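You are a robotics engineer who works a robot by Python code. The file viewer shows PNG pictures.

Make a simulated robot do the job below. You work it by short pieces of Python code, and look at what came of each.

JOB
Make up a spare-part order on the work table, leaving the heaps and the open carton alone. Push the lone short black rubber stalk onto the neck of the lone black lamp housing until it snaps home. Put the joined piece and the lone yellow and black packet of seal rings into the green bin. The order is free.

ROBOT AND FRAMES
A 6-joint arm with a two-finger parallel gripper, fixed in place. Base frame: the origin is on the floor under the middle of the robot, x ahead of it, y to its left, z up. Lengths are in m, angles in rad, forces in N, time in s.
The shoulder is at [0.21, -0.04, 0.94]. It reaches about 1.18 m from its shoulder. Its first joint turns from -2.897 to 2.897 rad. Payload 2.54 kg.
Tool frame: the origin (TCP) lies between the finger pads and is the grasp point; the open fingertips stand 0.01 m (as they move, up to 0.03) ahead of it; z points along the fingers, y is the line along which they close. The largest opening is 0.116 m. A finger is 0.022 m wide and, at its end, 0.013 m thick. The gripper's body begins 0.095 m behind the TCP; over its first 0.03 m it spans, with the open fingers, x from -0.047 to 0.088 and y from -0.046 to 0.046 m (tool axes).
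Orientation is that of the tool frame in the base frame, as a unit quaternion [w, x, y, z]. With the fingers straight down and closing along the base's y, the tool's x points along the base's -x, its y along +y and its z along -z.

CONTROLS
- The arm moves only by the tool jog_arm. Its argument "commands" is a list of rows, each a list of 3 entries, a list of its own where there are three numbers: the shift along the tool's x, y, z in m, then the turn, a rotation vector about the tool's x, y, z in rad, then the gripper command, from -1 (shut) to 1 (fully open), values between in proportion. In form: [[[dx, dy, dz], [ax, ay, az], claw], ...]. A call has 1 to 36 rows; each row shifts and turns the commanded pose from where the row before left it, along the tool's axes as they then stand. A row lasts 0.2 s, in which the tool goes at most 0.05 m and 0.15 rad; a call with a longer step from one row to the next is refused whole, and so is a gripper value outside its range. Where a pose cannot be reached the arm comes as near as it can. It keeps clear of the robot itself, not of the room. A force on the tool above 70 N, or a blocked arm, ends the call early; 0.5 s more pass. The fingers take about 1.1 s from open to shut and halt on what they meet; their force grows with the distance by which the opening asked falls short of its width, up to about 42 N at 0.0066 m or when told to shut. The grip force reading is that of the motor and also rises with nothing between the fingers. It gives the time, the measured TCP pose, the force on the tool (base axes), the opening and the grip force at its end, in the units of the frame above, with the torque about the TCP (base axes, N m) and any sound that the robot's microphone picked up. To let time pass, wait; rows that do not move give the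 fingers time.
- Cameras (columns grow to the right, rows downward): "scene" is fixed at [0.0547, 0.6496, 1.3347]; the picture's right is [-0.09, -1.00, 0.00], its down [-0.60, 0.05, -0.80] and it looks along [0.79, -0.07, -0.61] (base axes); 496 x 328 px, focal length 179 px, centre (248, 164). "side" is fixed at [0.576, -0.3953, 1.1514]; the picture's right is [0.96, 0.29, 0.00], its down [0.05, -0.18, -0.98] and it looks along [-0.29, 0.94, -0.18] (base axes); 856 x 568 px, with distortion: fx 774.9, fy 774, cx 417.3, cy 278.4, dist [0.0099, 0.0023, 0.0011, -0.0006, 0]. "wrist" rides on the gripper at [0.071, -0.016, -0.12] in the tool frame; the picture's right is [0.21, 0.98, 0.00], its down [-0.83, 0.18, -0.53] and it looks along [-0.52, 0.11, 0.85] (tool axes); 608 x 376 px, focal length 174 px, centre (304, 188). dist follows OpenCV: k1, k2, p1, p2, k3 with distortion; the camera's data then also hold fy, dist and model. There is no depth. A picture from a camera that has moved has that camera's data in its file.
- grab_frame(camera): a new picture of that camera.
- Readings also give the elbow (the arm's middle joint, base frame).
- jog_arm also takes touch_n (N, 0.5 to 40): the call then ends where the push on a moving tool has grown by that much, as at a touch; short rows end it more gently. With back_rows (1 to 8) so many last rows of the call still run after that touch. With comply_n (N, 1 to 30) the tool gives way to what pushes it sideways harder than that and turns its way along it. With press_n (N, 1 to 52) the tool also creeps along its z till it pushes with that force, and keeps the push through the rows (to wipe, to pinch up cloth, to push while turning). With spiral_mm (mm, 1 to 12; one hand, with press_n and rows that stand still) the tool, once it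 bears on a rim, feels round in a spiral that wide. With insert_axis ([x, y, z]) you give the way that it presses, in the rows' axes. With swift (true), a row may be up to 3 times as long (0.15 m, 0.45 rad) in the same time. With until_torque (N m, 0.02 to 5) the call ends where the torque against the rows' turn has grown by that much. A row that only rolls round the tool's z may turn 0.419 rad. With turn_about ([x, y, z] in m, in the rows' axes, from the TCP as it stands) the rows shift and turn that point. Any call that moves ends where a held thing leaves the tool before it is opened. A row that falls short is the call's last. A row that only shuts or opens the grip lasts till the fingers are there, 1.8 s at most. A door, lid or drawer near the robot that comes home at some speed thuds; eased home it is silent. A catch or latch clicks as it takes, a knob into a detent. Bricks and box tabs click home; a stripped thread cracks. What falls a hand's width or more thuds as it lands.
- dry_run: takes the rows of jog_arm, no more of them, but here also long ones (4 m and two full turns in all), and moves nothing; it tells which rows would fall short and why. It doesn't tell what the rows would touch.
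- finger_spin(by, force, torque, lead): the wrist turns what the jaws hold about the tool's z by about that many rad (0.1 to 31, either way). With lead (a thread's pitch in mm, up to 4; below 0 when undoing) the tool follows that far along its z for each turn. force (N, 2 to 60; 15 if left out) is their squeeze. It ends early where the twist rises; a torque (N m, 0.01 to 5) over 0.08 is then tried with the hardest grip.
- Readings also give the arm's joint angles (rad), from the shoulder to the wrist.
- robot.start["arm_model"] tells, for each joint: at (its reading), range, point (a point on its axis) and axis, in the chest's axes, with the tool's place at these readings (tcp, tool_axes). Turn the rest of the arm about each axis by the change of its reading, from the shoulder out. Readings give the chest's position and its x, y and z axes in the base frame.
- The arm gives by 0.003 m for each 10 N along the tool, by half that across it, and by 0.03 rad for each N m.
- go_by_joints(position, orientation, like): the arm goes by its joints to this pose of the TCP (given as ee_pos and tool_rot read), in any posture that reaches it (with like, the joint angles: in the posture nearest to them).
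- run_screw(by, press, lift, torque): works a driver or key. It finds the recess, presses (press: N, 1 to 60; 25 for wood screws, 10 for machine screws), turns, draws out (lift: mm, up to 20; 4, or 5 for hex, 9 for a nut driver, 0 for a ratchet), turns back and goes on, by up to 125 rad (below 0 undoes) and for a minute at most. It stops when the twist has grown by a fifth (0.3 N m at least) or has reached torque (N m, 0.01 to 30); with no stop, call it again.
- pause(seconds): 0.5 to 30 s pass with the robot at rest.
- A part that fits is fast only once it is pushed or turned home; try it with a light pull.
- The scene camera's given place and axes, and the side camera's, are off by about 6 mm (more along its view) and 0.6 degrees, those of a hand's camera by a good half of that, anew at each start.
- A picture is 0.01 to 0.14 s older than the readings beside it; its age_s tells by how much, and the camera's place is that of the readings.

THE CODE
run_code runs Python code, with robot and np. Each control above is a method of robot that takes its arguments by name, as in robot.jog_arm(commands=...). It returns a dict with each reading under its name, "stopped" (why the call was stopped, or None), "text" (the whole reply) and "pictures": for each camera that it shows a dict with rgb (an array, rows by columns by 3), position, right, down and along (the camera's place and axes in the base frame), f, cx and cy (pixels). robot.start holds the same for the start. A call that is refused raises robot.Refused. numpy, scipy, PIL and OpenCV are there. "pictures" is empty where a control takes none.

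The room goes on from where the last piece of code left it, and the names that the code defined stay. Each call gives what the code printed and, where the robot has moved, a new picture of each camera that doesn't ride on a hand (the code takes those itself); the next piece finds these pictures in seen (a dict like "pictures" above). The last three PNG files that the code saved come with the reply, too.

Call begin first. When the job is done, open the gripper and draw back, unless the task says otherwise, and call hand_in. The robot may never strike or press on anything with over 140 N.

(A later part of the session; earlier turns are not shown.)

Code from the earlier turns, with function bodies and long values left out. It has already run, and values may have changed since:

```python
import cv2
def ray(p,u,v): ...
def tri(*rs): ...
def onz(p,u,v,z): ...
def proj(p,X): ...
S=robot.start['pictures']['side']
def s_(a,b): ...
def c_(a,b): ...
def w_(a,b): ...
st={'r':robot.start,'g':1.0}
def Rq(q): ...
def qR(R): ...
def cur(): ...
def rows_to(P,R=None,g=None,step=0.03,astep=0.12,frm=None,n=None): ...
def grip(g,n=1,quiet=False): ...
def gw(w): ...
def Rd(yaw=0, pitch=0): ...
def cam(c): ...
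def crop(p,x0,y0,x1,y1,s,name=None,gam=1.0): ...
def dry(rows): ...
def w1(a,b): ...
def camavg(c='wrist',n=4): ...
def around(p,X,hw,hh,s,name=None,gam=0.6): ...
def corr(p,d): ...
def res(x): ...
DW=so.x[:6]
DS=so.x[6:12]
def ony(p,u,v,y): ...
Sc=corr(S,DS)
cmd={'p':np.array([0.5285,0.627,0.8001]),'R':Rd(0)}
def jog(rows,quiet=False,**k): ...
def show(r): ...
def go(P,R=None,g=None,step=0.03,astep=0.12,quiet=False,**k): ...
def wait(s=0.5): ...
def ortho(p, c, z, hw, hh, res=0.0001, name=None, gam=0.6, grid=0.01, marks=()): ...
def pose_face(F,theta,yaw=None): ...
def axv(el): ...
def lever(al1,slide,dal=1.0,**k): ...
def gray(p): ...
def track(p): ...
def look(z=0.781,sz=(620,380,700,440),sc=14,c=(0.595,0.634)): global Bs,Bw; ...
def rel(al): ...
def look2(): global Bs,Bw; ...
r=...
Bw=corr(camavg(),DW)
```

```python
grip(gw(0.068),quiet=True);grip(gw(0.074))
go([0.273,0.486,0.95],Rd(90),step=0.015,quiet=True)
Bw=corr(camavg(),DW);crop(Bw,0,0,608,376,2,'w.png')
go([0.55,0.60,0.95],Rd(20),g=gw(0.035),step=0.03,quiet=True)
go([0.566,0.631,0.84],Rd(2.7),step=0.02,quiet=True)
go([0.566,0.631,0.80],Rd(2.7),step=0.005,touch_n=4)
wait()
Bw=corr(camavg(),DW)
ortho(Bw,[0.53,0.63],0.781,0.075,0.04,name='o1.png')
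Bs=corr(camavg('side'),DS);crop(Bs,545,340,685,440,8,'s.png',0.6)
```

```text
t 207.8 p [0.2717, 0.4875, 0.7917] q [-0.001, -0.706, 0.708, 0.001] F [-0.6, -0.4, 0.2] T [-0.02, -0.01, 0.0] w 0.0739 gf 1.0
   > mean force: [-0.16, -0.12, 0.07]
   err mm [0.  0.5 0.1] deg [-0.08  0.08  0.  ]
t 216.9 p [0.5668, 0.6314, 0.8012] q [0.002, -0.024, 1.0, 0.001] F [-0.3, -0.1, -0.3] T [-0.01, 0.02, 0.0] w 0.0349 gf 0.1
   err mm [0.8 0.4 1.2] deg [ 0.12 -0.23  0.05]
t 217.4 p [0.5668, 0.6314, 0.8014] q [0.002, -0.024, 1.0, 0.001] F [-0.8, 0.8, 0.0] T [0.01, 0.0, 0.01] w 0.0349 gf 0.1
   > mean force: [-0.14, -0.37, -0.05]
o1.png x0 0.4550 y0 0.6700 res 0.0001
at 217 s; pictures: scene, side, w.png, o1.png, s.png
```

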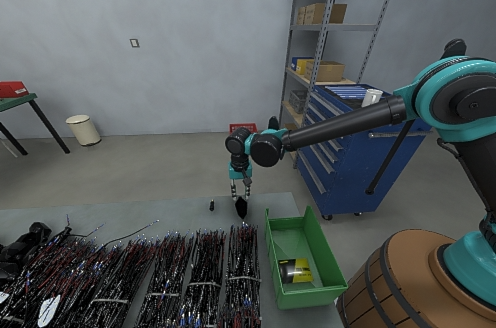

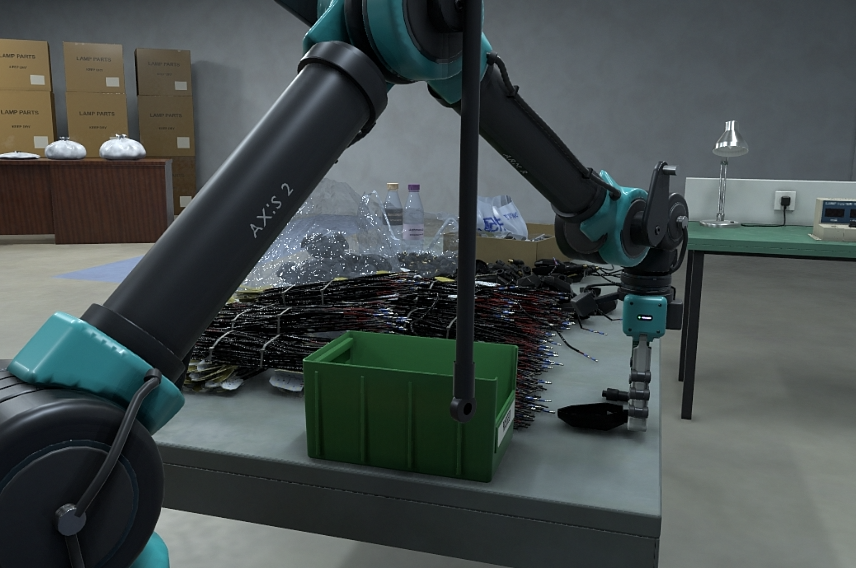

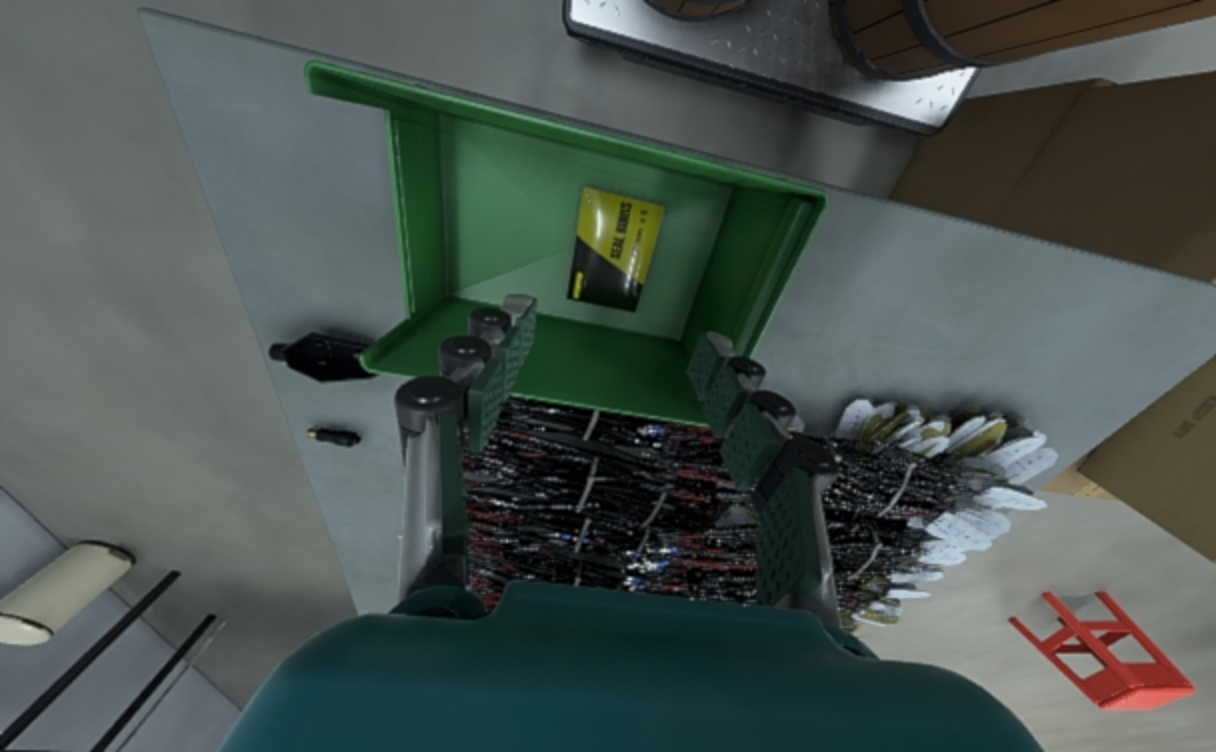

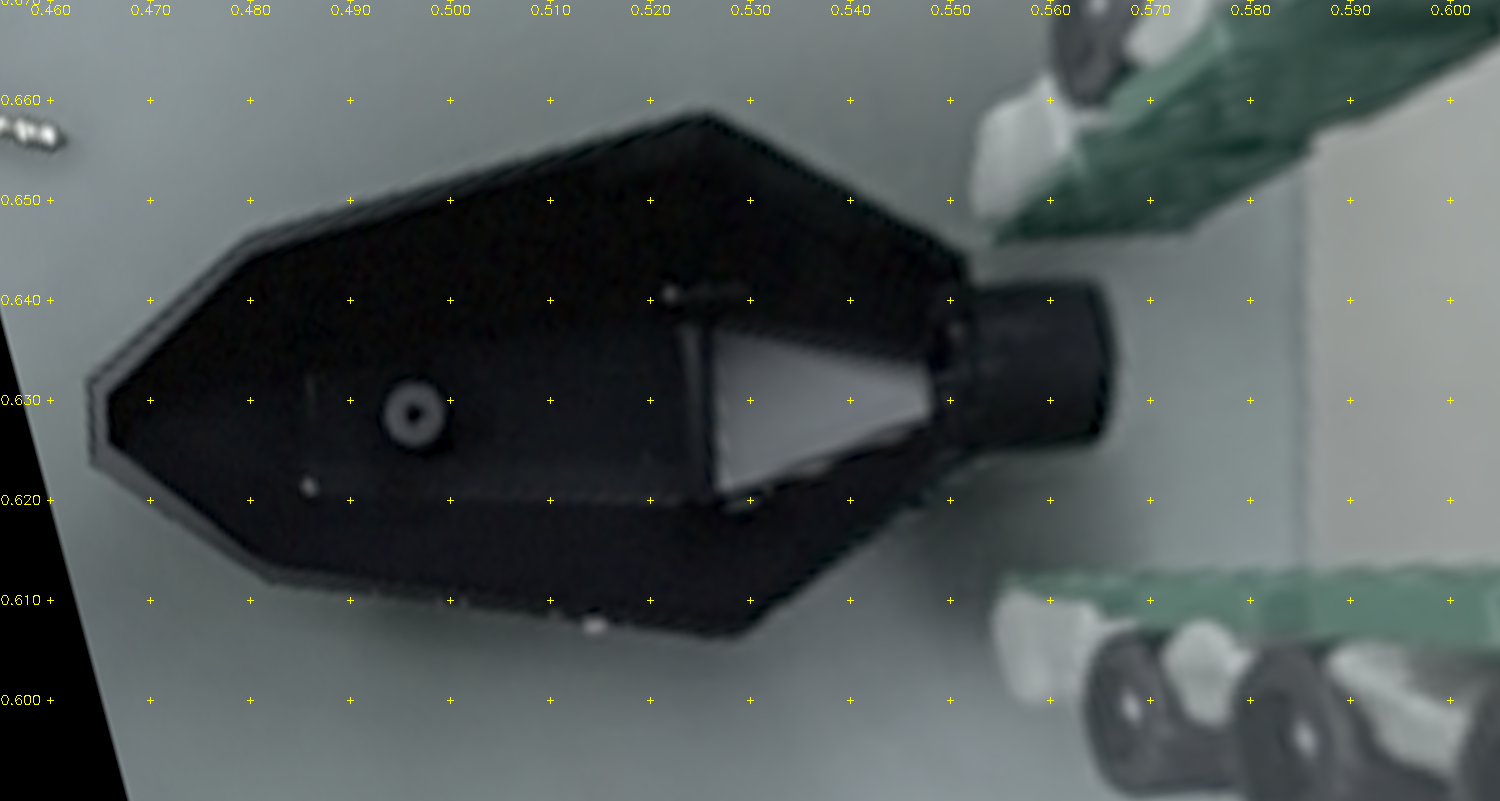

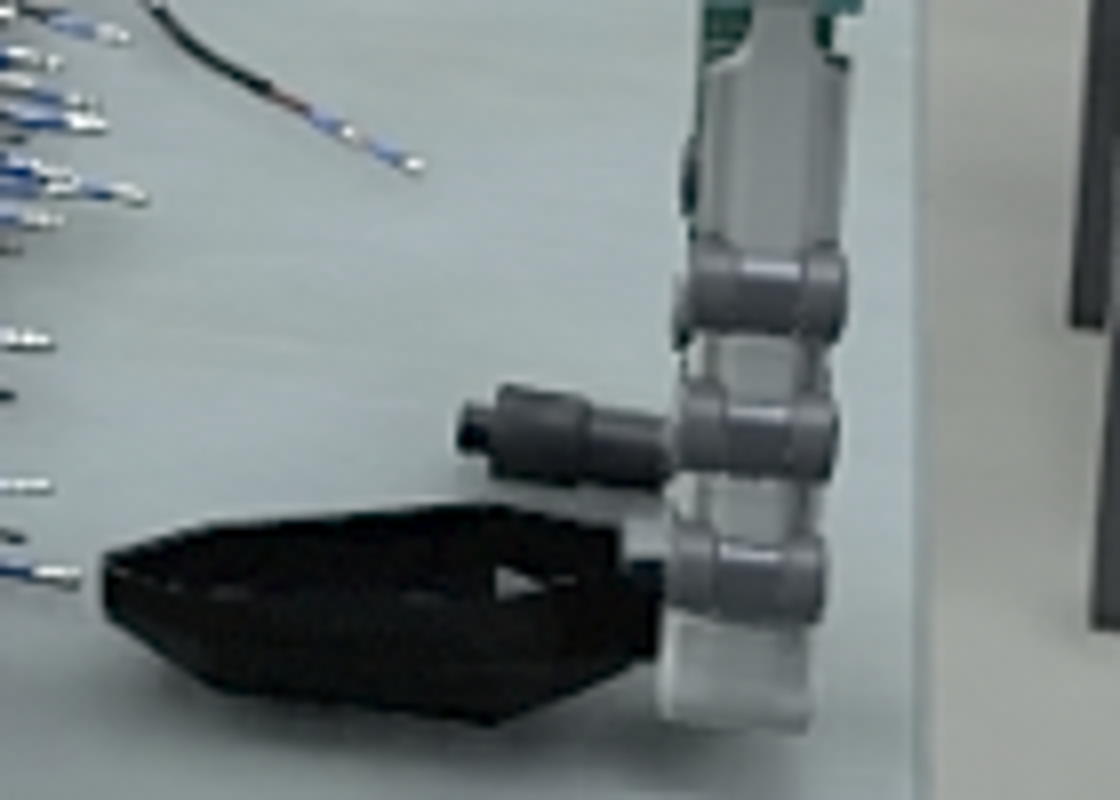

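```python
go([0.564,0.633,0.7985],Rd(3),quiet=True)
grip(gw(0.022),quiet=True);grip(gw(0.016),quiet=True);grip(-1)
go([0.564,0.633,0.815],Rd(3),step=0.004,quiet=True)
go([0.564,0.487,0.815],Rd(0),step=0.015,quiet=True)
go([0.530,0.487,0.801],Rd(0),step=0.005)
wait()
Bw=corr(camavg(),DW)
ortho(Bw,[0.475,0.487],0.778,0.075,0.04,name='o1.png')
crop(Bw,0,0,608,376,2,'w.png')
Bs=corr(camavg('side'),DS);crop(Bs,480,390,640,490,8,'s.png',0.6)
```

```text
t 220.1 p [0.564, 0.6332, 0.799] q [-0.001, -0.028, 1.0, 0.002] F [0.0, 0.8, 0.4] T [0.02, -0.01, -0.01] w 0.0178 gf 42.1
   > mean force: [-0.14, 0.35, 0.27]
   err mm [0.  0.2 0.5] deg [0.23 0.12 0.21]
t 226.0 p [0.5313, 0.4868, 0.804] q [-0.001, 0.001, 1.0, 0.0] F [-0.5, 0.3, -0.1] T [0.04, 0.0, 0.0] w 0.0178 gf 41.6
   err mm [ 1.3 -0.2  3. ] deg [-0.    0.11 -0.11]
t 226.5 p [0.5314, 0.4868, 0.804] q [-0.002, 0.001, 1.0, 0.0] F [-0.2, -0.2, -1.2] T [0.02, 0.0, 0.0] w 0.0178 gf 42.0
   > mean force: [-0.35, -0.2, -0.35]
o1.png x0 0.4000 y0 0.5270 res 0.0001
at 227 s; pictures: scene, side, o1.png, w.png, s.png
```

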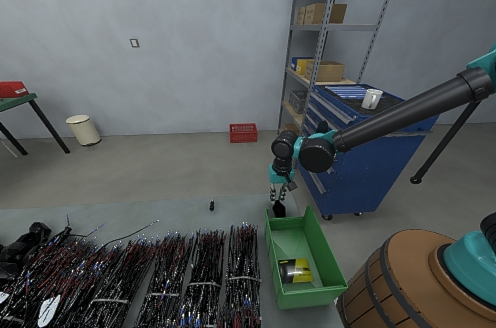

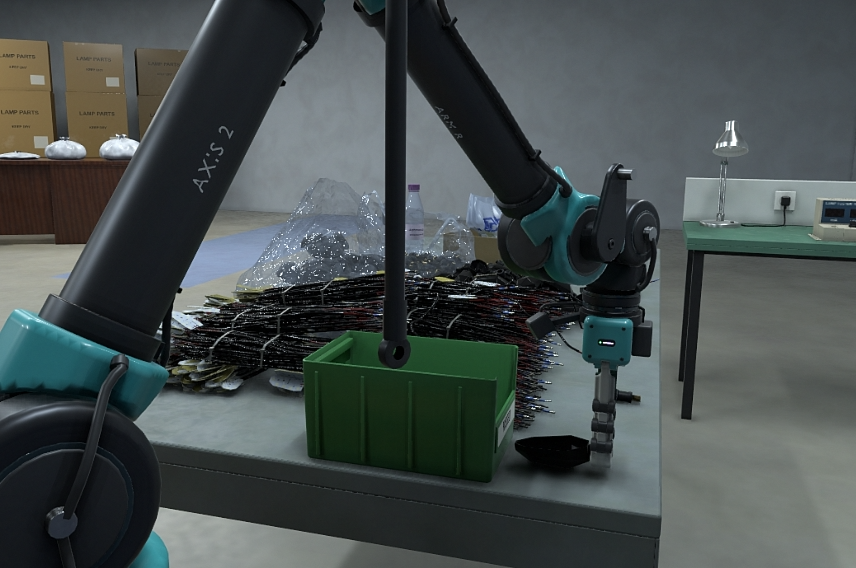

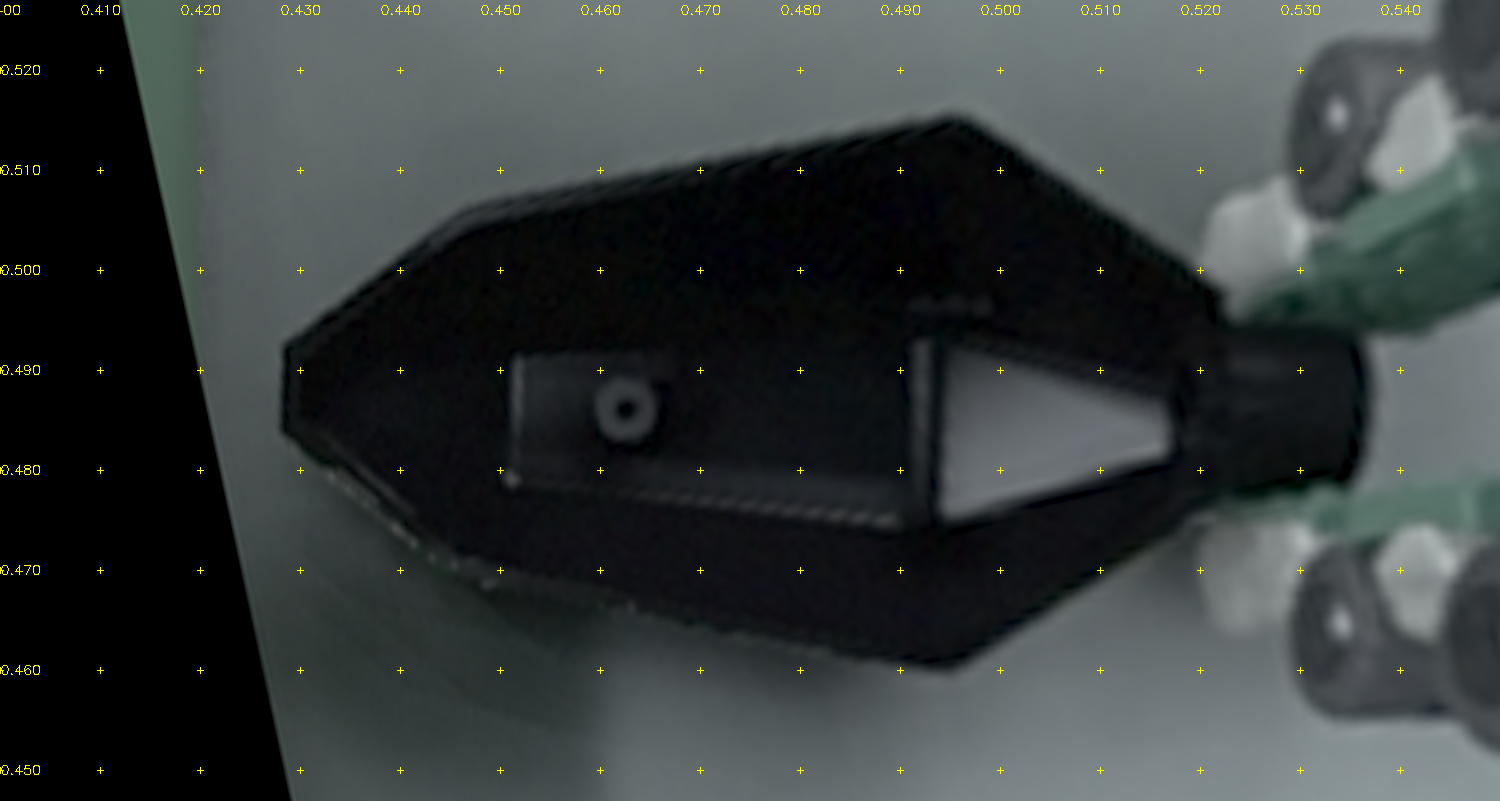

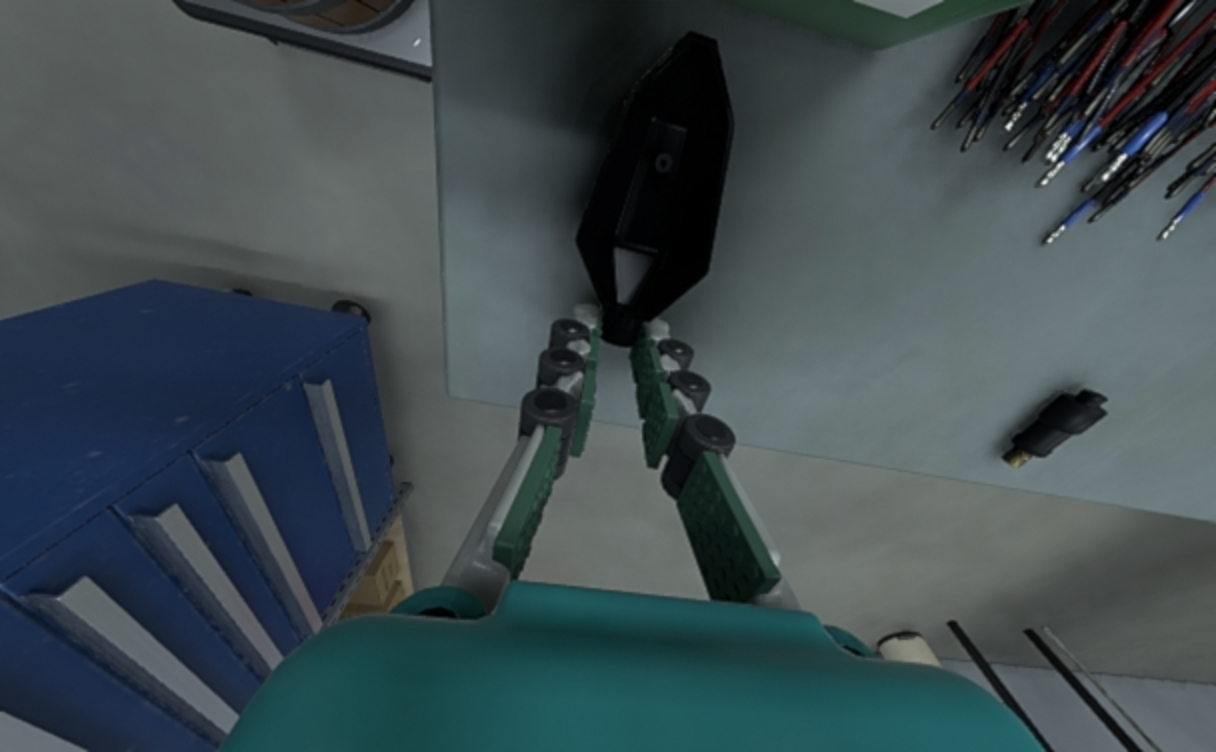

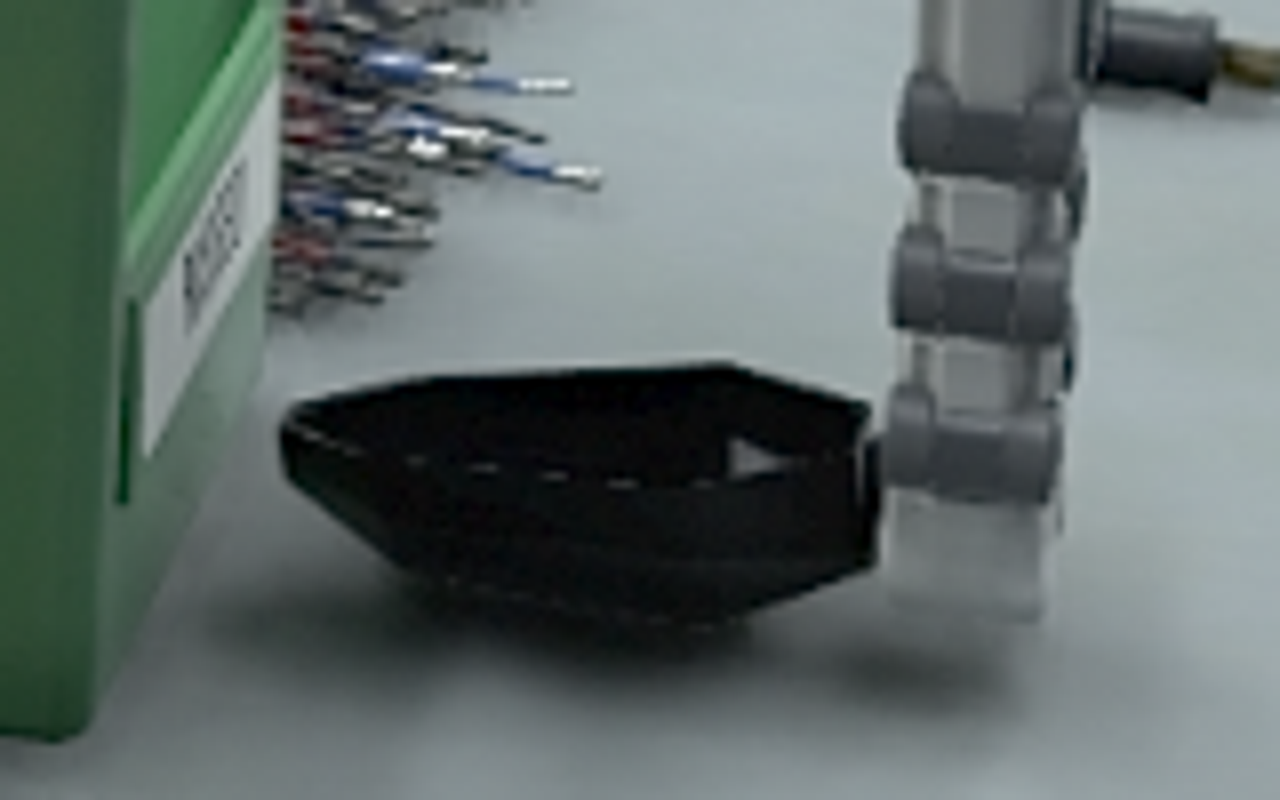

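```python
refS=camavg('side',4);gS=gray(refS)
def trk(p,box,g0):
    x0,y0,x1,y1=box;tp=g0[y0:y1,x0:x1].copy();g=gray(p)
    m=cv2.matchTemplate(g[y0-15:y1+15,x0-15:x1+15],tp,cv2.TM_CCOEFF_NORMED);_,_,_,l=cv2.minMaxLoc(m)
    Wm=np.array([[1,0,x0-15+l[0]],[0,1,y0-15+l[1]]],np.float32)
    _,Wm=cv2.findTransformECC(tp,g,Wm,cv2.MOTION_TRANSLATION,(3,50,1e-5),None,3)
    return Wm[:,2]-[x0,y0]
BIN=(440,430,497,484)
print('bin vs start',trk(refS,BIN,gray(S)))
go([0.524,0.487,0.799],Rd(0),step=0.002,quiet=True)
for x in np.arange(0.522,0.509,-0.001):
    go([x,0.487,0.799],Rd(0),quiet=True)
    r=robot.pause(seconds=0.5);st['r']=r
    mf=[float(v) for v in [l for l in r['text'].split('\n') if l.startswith('mean force')][0].split('[')[1].strip(']').split(',')]
    d=trk(camavg('side',2),BIN,gS)
    print(round(x,4),r['ee_pos'],mf,'bin px',np.round(d,2))
    if mf[0]>2.5 or abs(d[0])>0.3:break
Bs=corr(camavg('side'),DS);crop(Bs,480,390,640,490,8,'s.png',0.6)
```

```text
bin vs start [-0.1932  0.8921]
0.522 [0.524, 0.4868, 0.8009] [0.04, 0.12, -0.46] bin px [-0.1  -0.22]
0.521 [0.5223, 0.488, 0.8006] [-0.57, -0.05, -0.11] bin px [-0.12 -0.13]
0.52 [0.521, 0.487, 0.8009] [0.02, 0.07, -0.18] bin px [-0.12 -0.11]
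0.519 [0.5204, 0.4871, 0.8002] [0.45, -0.33, 0.0] bin px [-0.12 -0.12]
0.518 [0.5185, 0.4858, 0.8013] [-0.09, 0.12, 0.04] bin px [-0.11 -0.24]
0.517 [0.5185, 0.4858, 0.8013] [0.16, -0.35, 0.23] bin px [-0.11 -0.24]
0.516 [0.5176, 0.4876, 0.8004] [0.07, 0.09, -0.07] bin px [-0.63 -0.2 ]
at 235 s; pictures: scene, side, s.png
```

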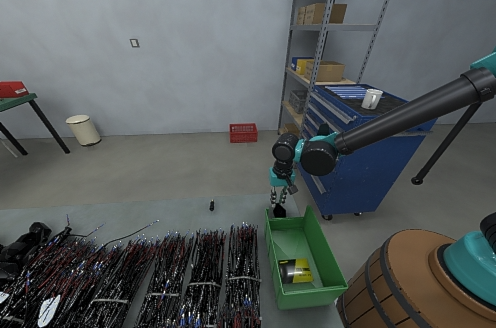

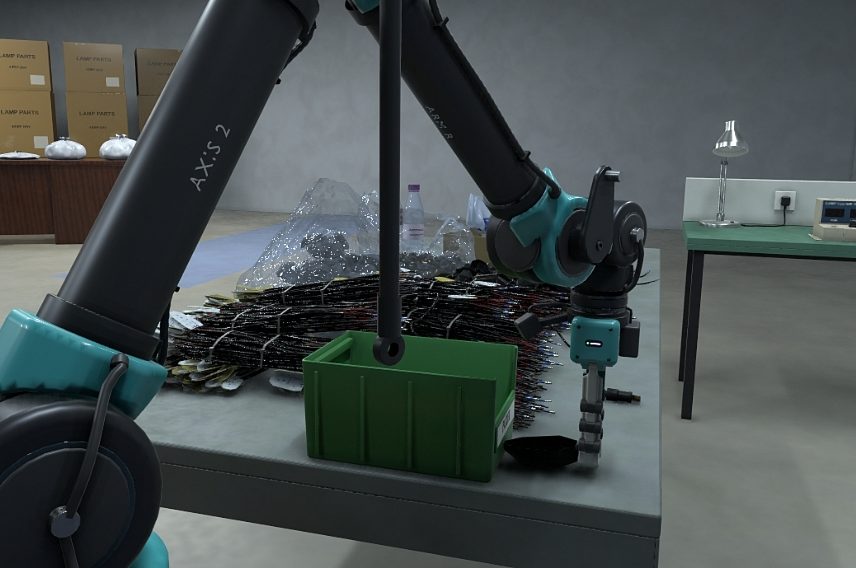

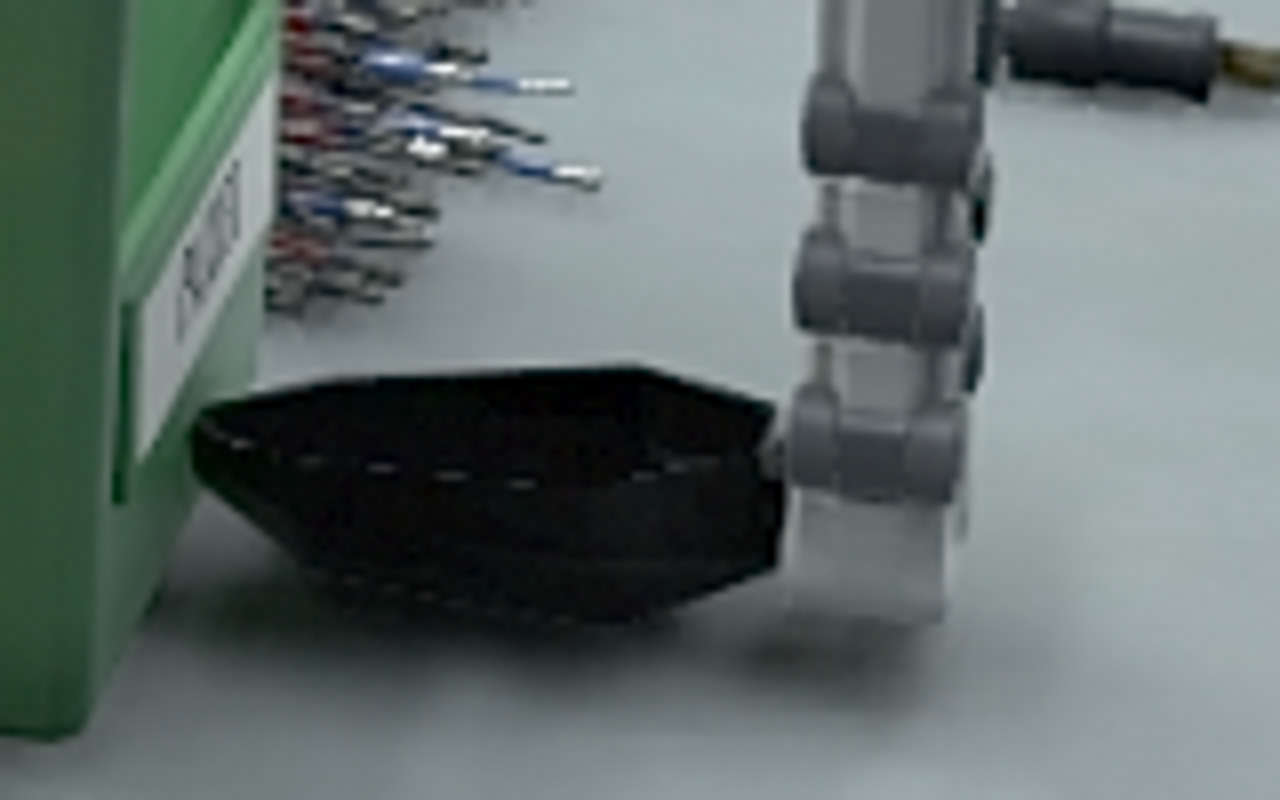

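```python
Pwall=cur()[0].copy()
go([0.528,0.487,0.799],Rd(0),step=0.003,quiet=True)
go([0.528,0.487,0.7965],Rd(0),step=0.001)
wait()
print('backed off by',cur()[0]-Pwall)
grip(gw(0.021),quiet=True);grip(gw(0.035),quiet=True)
go([0.528,0.487,0.84],Rd(0),step=0.01,quiet=True)
go([0.552,0.49,0.82],Rd(0,30),g=gw(0.06),step=0.015,astep=0.08,quiet=True)
wait()
Bw=corr(camavg(),DW)
ortho(Bw,[0.475,0.487],0.779,0.075,0.04,name='o1.png')
Bs=corr(camavg('side'),DS);crop(Bs,480,390,640,490,8,'s.png',0.6)
go([0.55,0.50,0.86],Rd(0,30),step=0.015,quiet=True)
go([0.546,0.7488,0.85],Rd(0,30),g=gw(0.03),step=0.025,quiet=True)
go([0.546,0.7488,0.81],Rd(0,30),step=0.01,quiet=True)
go([0.546,0.7488,0.794],Rd(0,30),step=0.003,touch_n=4)
wait()
Bw=corr(camavg(),DW)
ortho(Bw,[0.54,0.75],0.7685,0.05,0.04,name='o2.png')
```

```text
t 236.9 p [0.5296, 0.4889, 0.7989] q [-0.003, 0.001, 1.0, 0.001] F [0.1, 1.3, 5.4] T [0.07, 0.2, -0.04] w 0.0178 gf 42.5
   err mm [1.6 1.9 2.4] deg [ 0.11  0.34 -0.11]
t 237.4 p [0.5298, 0.4889, 0.7989] q [-0.003, 0.001, 1.0, 0.001] F [-1.6, -1.0, 1.5] T [-0.02, 0.1, 0.03] w 0.0178 gf 41.9
   > mean force: [-0.28, 0.68, 3.75]
backed off by [ 0.0122  0.0013 -0.0015]
t 243.0 p [0.5547, 0.4891, 0.821] q [-0.259, 0.001, 0.966, 0.0] F [0.1, -0.3, -0.2] T [0.0, -0.01, -0.03] w 0.0604 gf 0.1
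   > mean force: [-0.31, -0.14, 0.04]
o1.png x0 0.4000 y0 0.5270 res 0.0001
t 249.3 p [0.5476, 0.7488, 0.7952] q [-0.26, -0.001, 0.966, -0.001] F [0.2, 0.3, -0.5] T [0.0, 0.0, -0.02] w 0.0303 gf 0.0
   err mm [ 1.6 -0.   1.2] deg [-0.08  0.13  0.14]
t 249.8 p [0.5473, 0.7487, 0.7953] q [-0.26, -0.001, 0.966, -0.001] F [0.7, 0.5, -0.3] T [0.0, -0.03, -0.03] w 0.0303 gf 0.1
   > mean force: [0.21, 0.49, -0.28]
o2.png x0 0.4900 y0 0.7900 res 0.0001
at 250 s; pictures: scene, side, o1.png, s.png, o2.png
```

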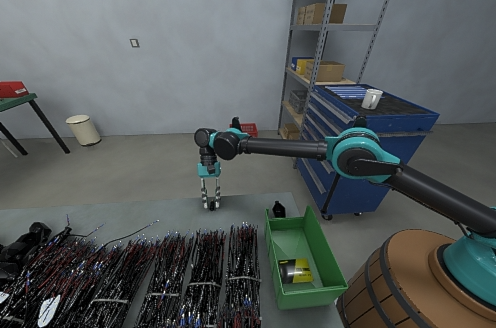

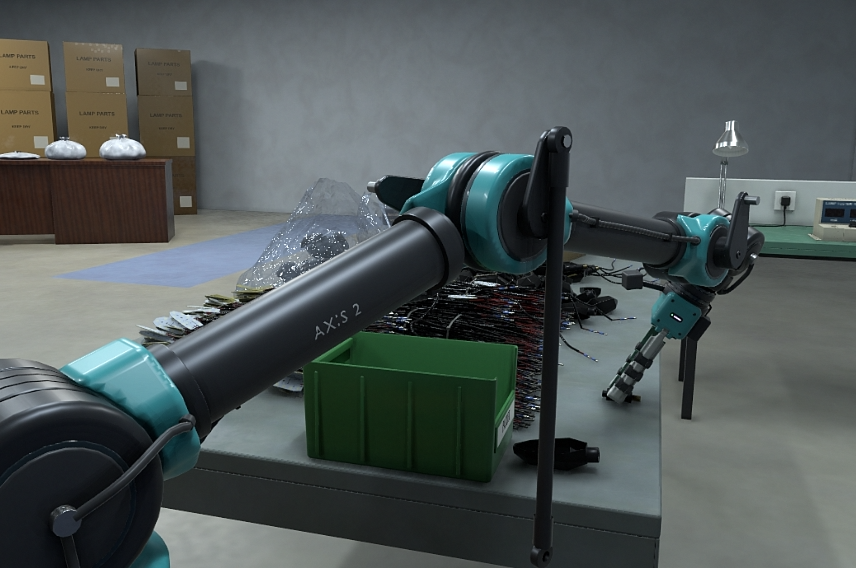

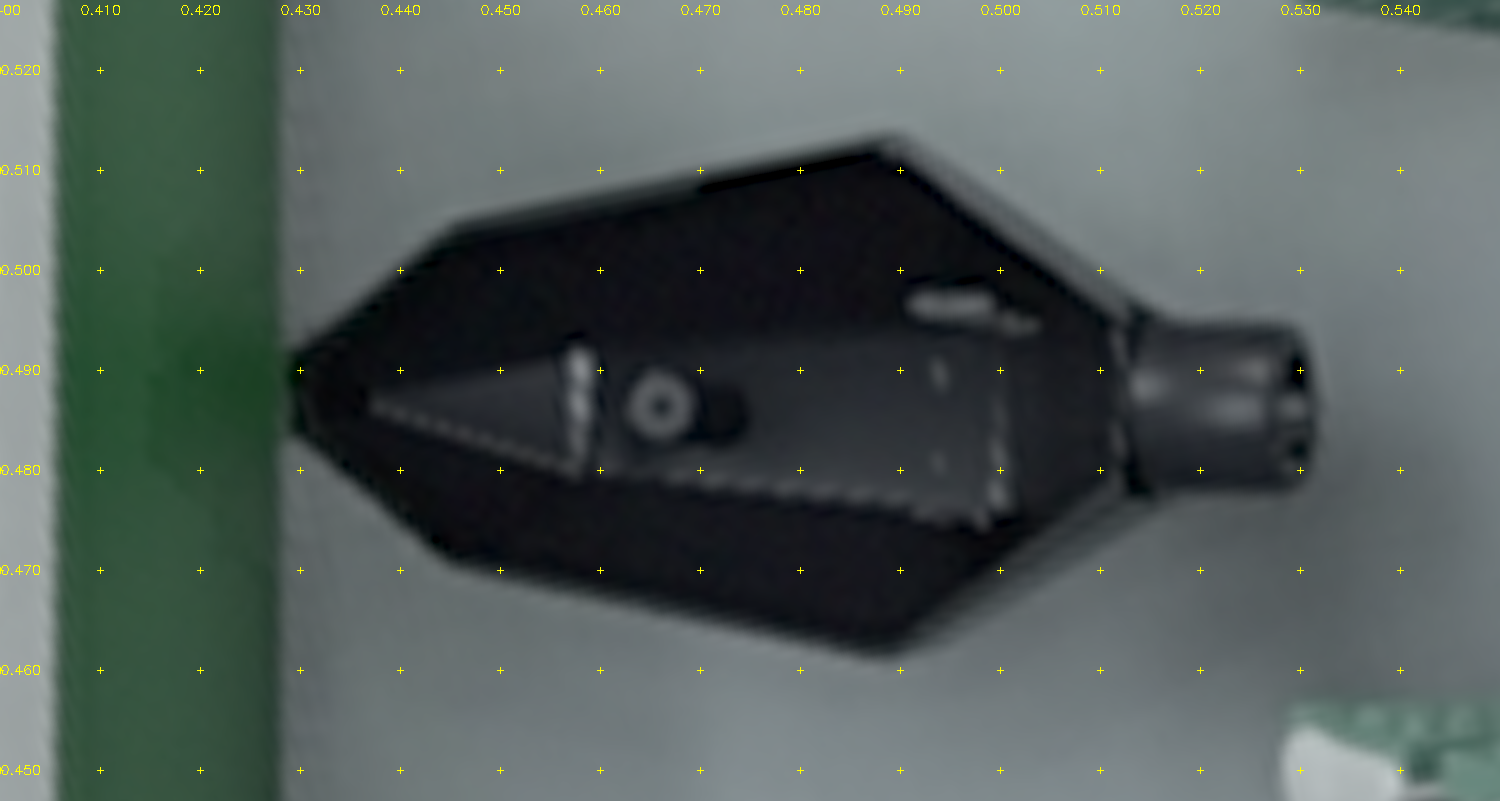

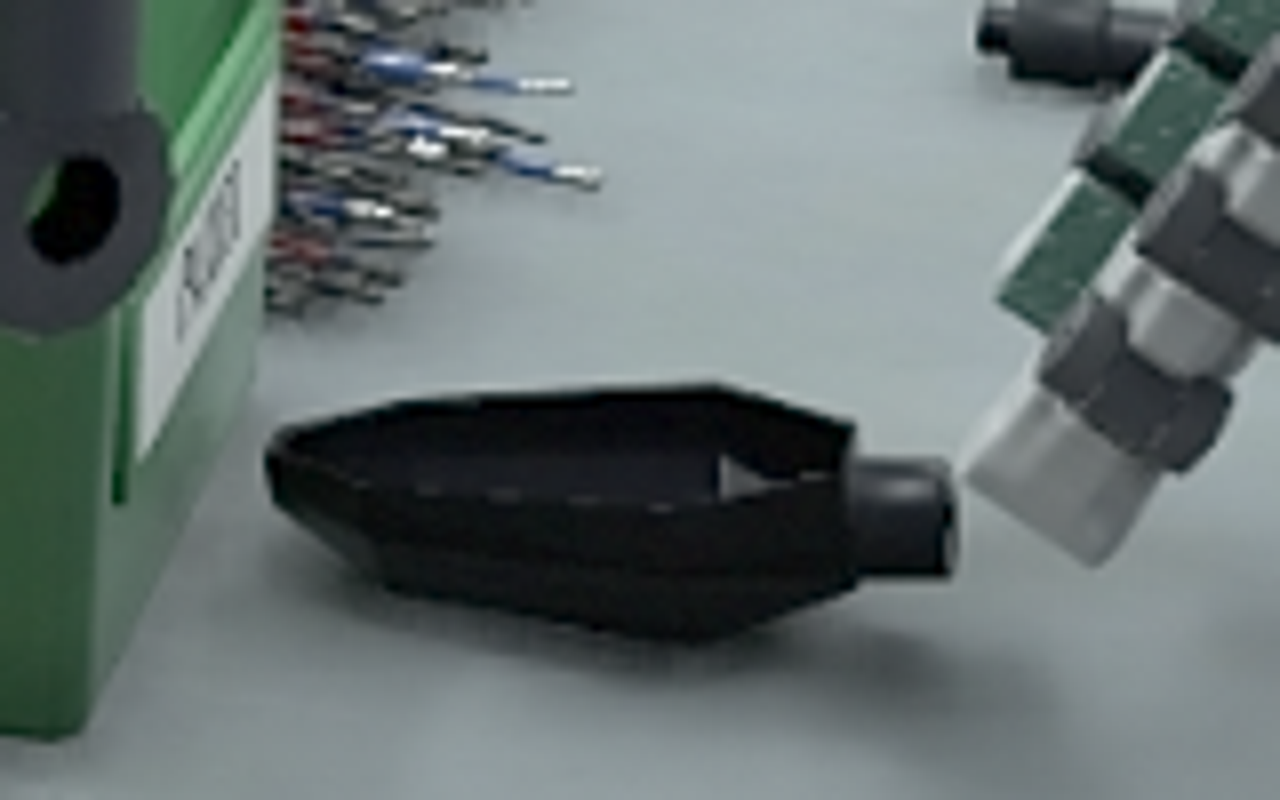

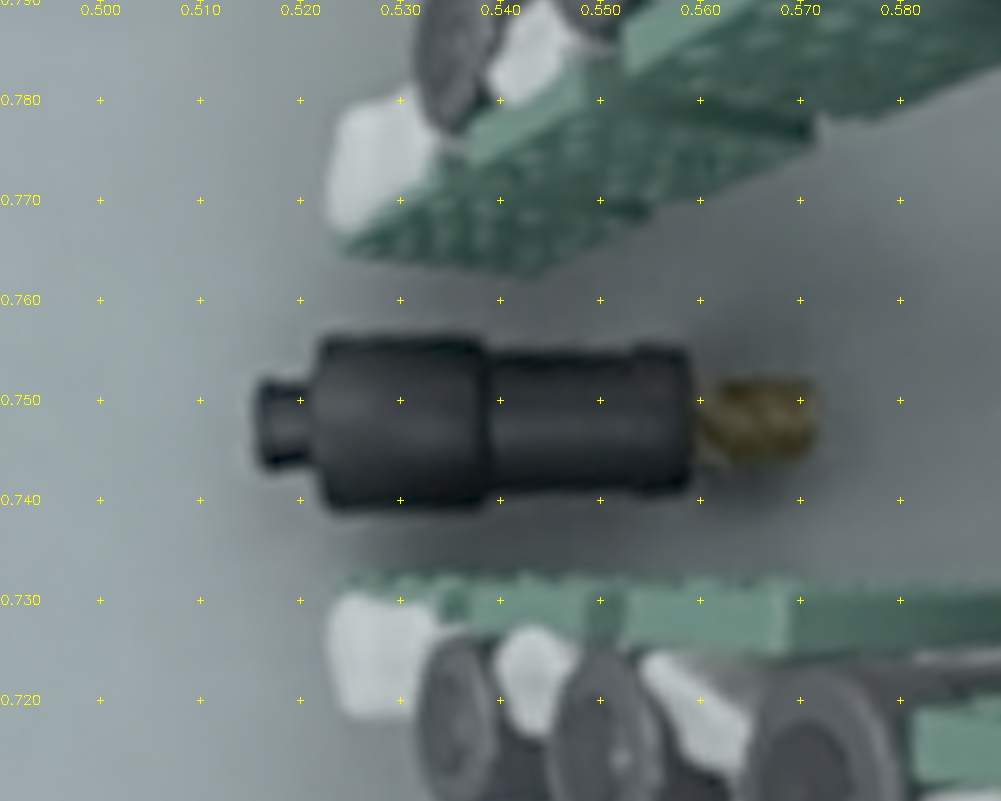

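```python
go(cmd['p']+[-0.0003,-0.0005,-0.0033],Rd(0,30),step=0.0015,quiet=True)
grip(gw(0.022),quiet=True);grip(gw(0.016),quiet=True);grip(-1)
wait()
Bw=corr(camavg(),DW);Pg,Rg=cur()
ortho(Bw,[0.54,0.75],0.7685,0.05,0.04,name='o2.png')
go(cmd['p']+[0,0,0.05],Rd(0,30),step=0.01,quiet=True)
YAW=-0.7;ax=np.array([np.cos(np.radians(YAW)),np.sin(np.radians(YAW)),0])
mouth=np.array([0.5295,0.4868,0.7805])
P,R=pose_face(mouth+ax*0.02+[0,0,0.04],6);go(P,R,step=0.025,quiet=True)
P,R=pose_face(mouth+axv(3.5)*0.016,6);go(P,R,step=0.008,quiet=True)
P,R=pose_face(mouth+axv(3.5)*0.010,6);go(P,R,step=0.002)
wait()
def look(z=0.781,sz=(565,425,635,480),sc=16,c=(0.53,0.486)):
    global Bw,Bs
    Bw=corr(camavg(),DW);Bs=corr(camavg('side',6),DS)
    ortho(Bw,c,z,0.035,0.02,res=0.00006,name='o.png',grid=0.005)
    crop(Bs,*sz,sc,'s.png',0.6)
look()
```

```text
t 253.4 p [0.5476, 0.7479, 0.7919] q [-0.26, 0.0, 0.966, 0.002] F [1.1, -0.1, -0.9] T [-0.01, 0.03, 0.01] w 0.0172 gf 41.8
   > mean force: [0.05, -0.16, -0.16]
   err mm [ 1.9 -0.4  1.2] deg [ 0.22  0.13 -0.06]
t 253.9 p [0.5476, 0.7479, 0.7919] q [-0.26, 0.0, 0.966, 0.002] F [0.7, -0.1, 0.2] T [-0.01, 0.01, 0.01] w 0.0172 gf 42.1
   > mean force: [0.06, -0.16, 0.55]
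o2.png x0 0.4900 y0 0.7900 res 0.0001
t 260.4 p [0.561, 0.4858, 0.8063] q [-0.209, 0.007, 0.978, 0.002] F [-1.3, 0.1, -0.7] T [0.0, -0.01, 0.0] w 0.0172 gf 41.7
   err mm [ 0.6 -0.6  0.9] deg [ 0.06  0.13 -0.13]
t 260.9 p [0.5611, 0.4857, 0.8063] q [-0.209, 0.007, 0.978, 0.002] F [-0.3, -0.3, 0.3] T [0.02, -0.02, 0.01] w 0.0172 gf 42.4
   > mean force: [0.04, -0.27, 0.16]
o.png x0 0.4950 y0 0.5060 res 6e-05
at 261 s; pictures: scene, side, o2.png, o.png, s.png
```

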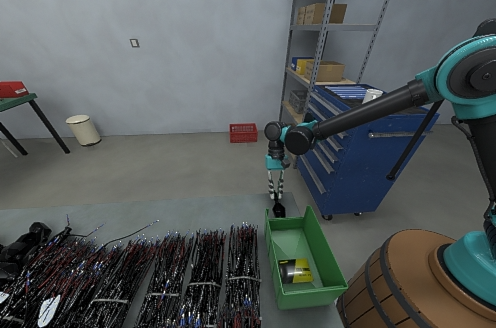

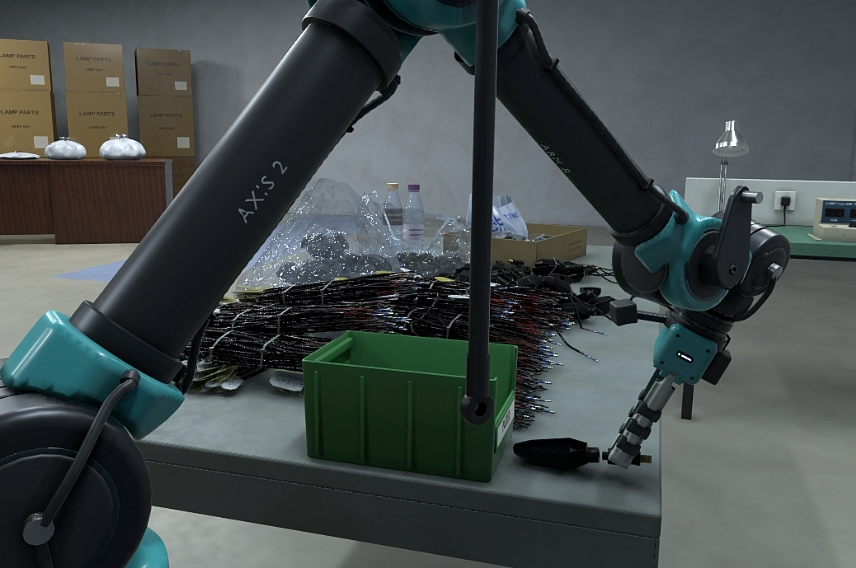

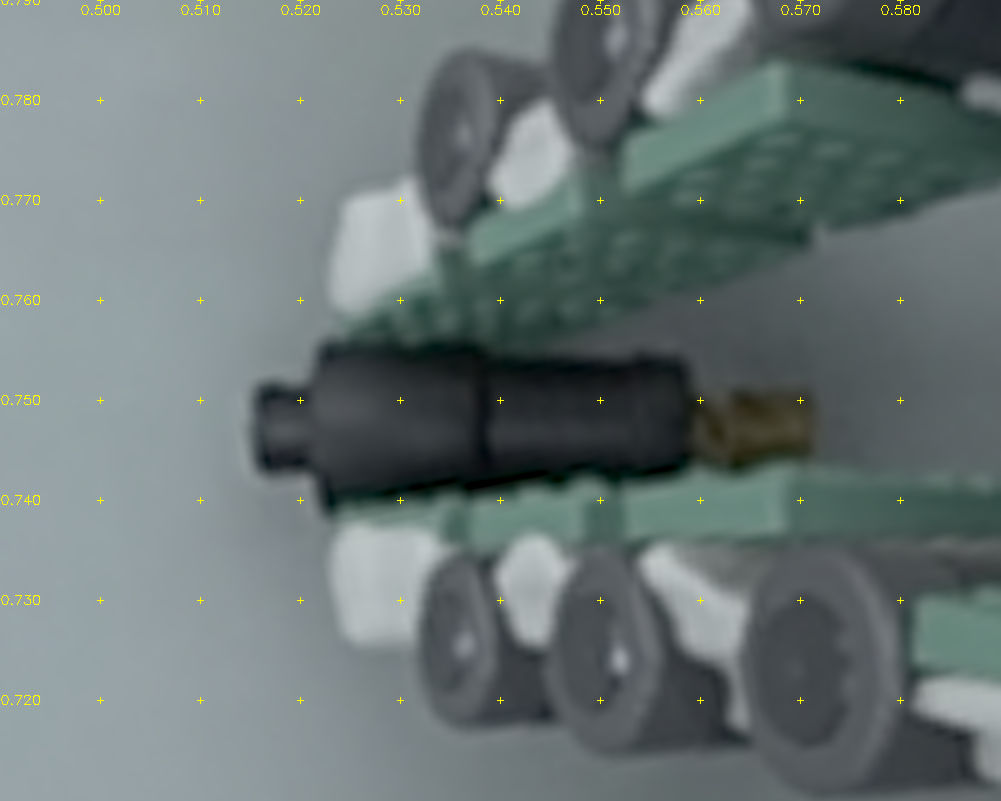

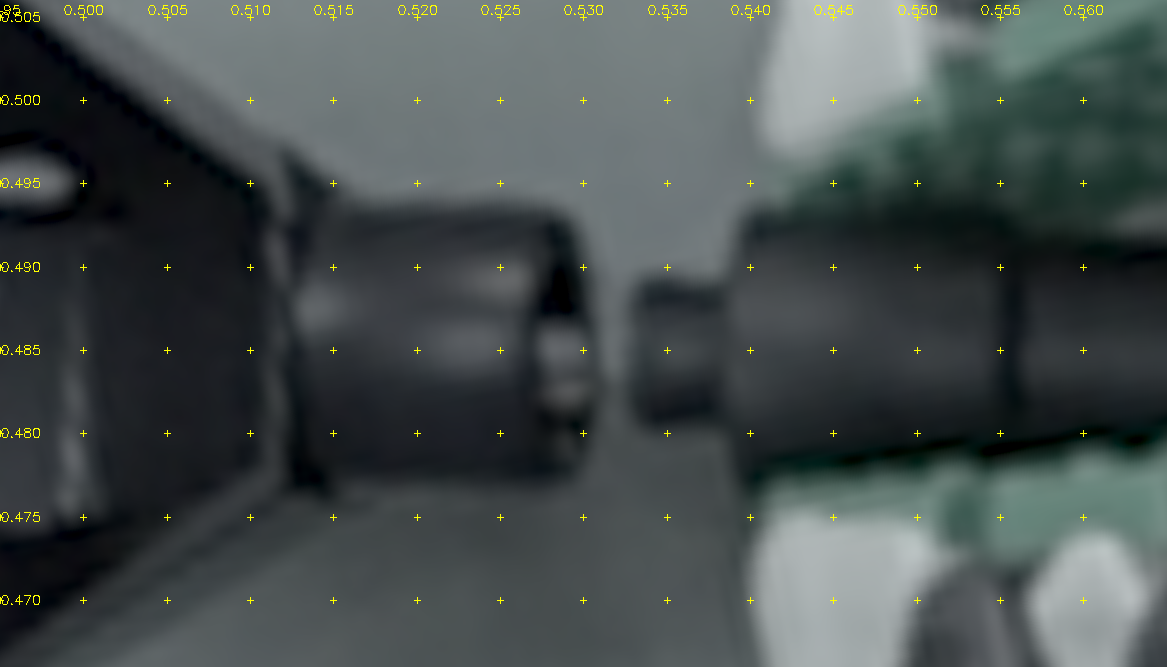

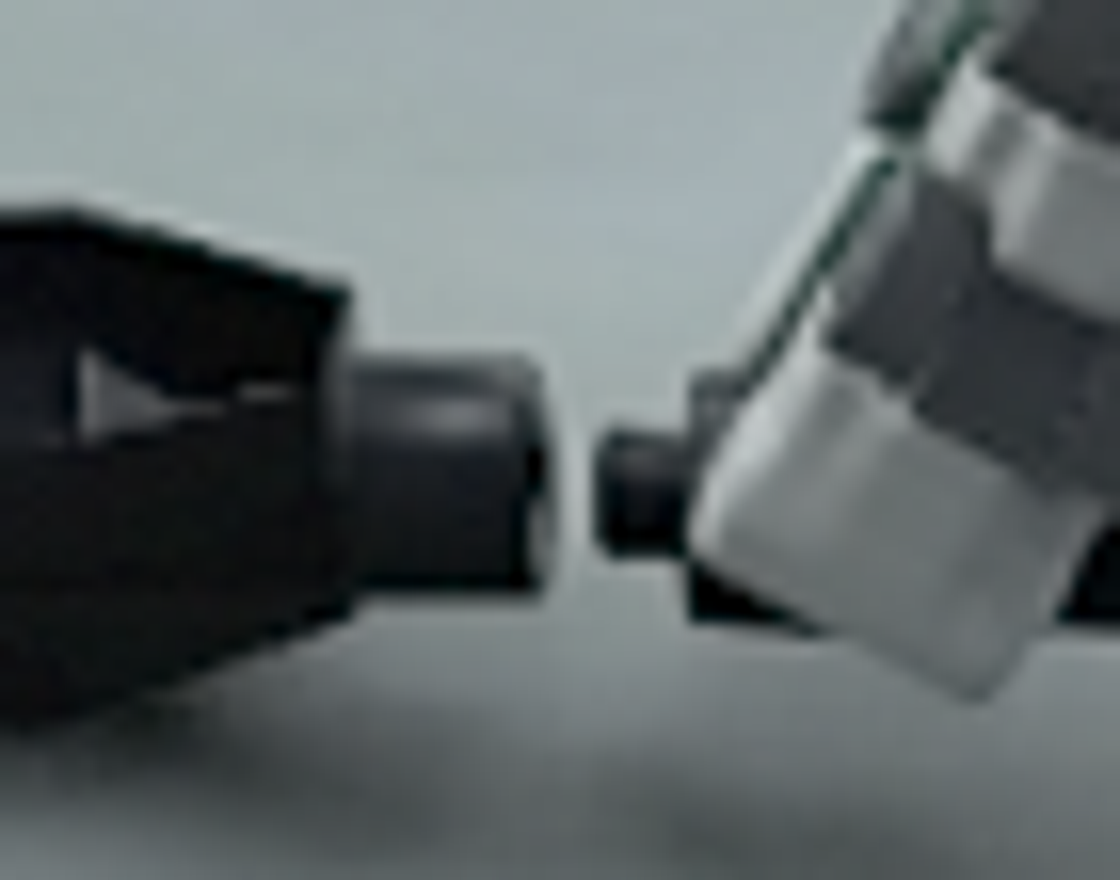

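```python
face_t=Rg.inv().apply(np.array([0.5217,0.748,0.7690])-Pg);face_t[1]=0;print(face_t)
Fc=cmd['p']+cmd['R'].apply(face_t);print(Fc)
Fc=Fc-axv(3.5)*0.0015+[0,0.0005,0.0006]
P,R=pose_face(Fc,6);go(P,R,step=0.001,quiet=True)
Fc=Fc-axv(3.5)*0.005
P,R=pose_face(Fc,6);go(P,R,step=0.001)
wait();look()
```

```text
[0.0109 0.     0.0328]
[0.5371 0.4867 0.7799]
t 263.0 p [0.5545, 0.4866, 0.8057] q [-0.209, 0.007, 0.978, 0.002] F [0.2, -0.1, 0.1] T [0.03, -0.02, 0.03] w 0.0172 gf 41.7
   err mm [ 0.5 -0.4  0.1] deg [ 0.06  0.13 -0.13]
t 263.5 p [0.5545, 0.4866, 0.8057] q [-0.209, 0.007, 0.978, 0.002] F [-0.1, 0.1, 0.4] T [-0.03, 0.01, -0.05] w 0.0172 gf 42.3
   > mean force: [0.17, 0.42, 0.0]
o.png x0 0.4950 y0 0.5060 res 6e-05
at 264 s; pictures: scene, side, o.png, s.png
```

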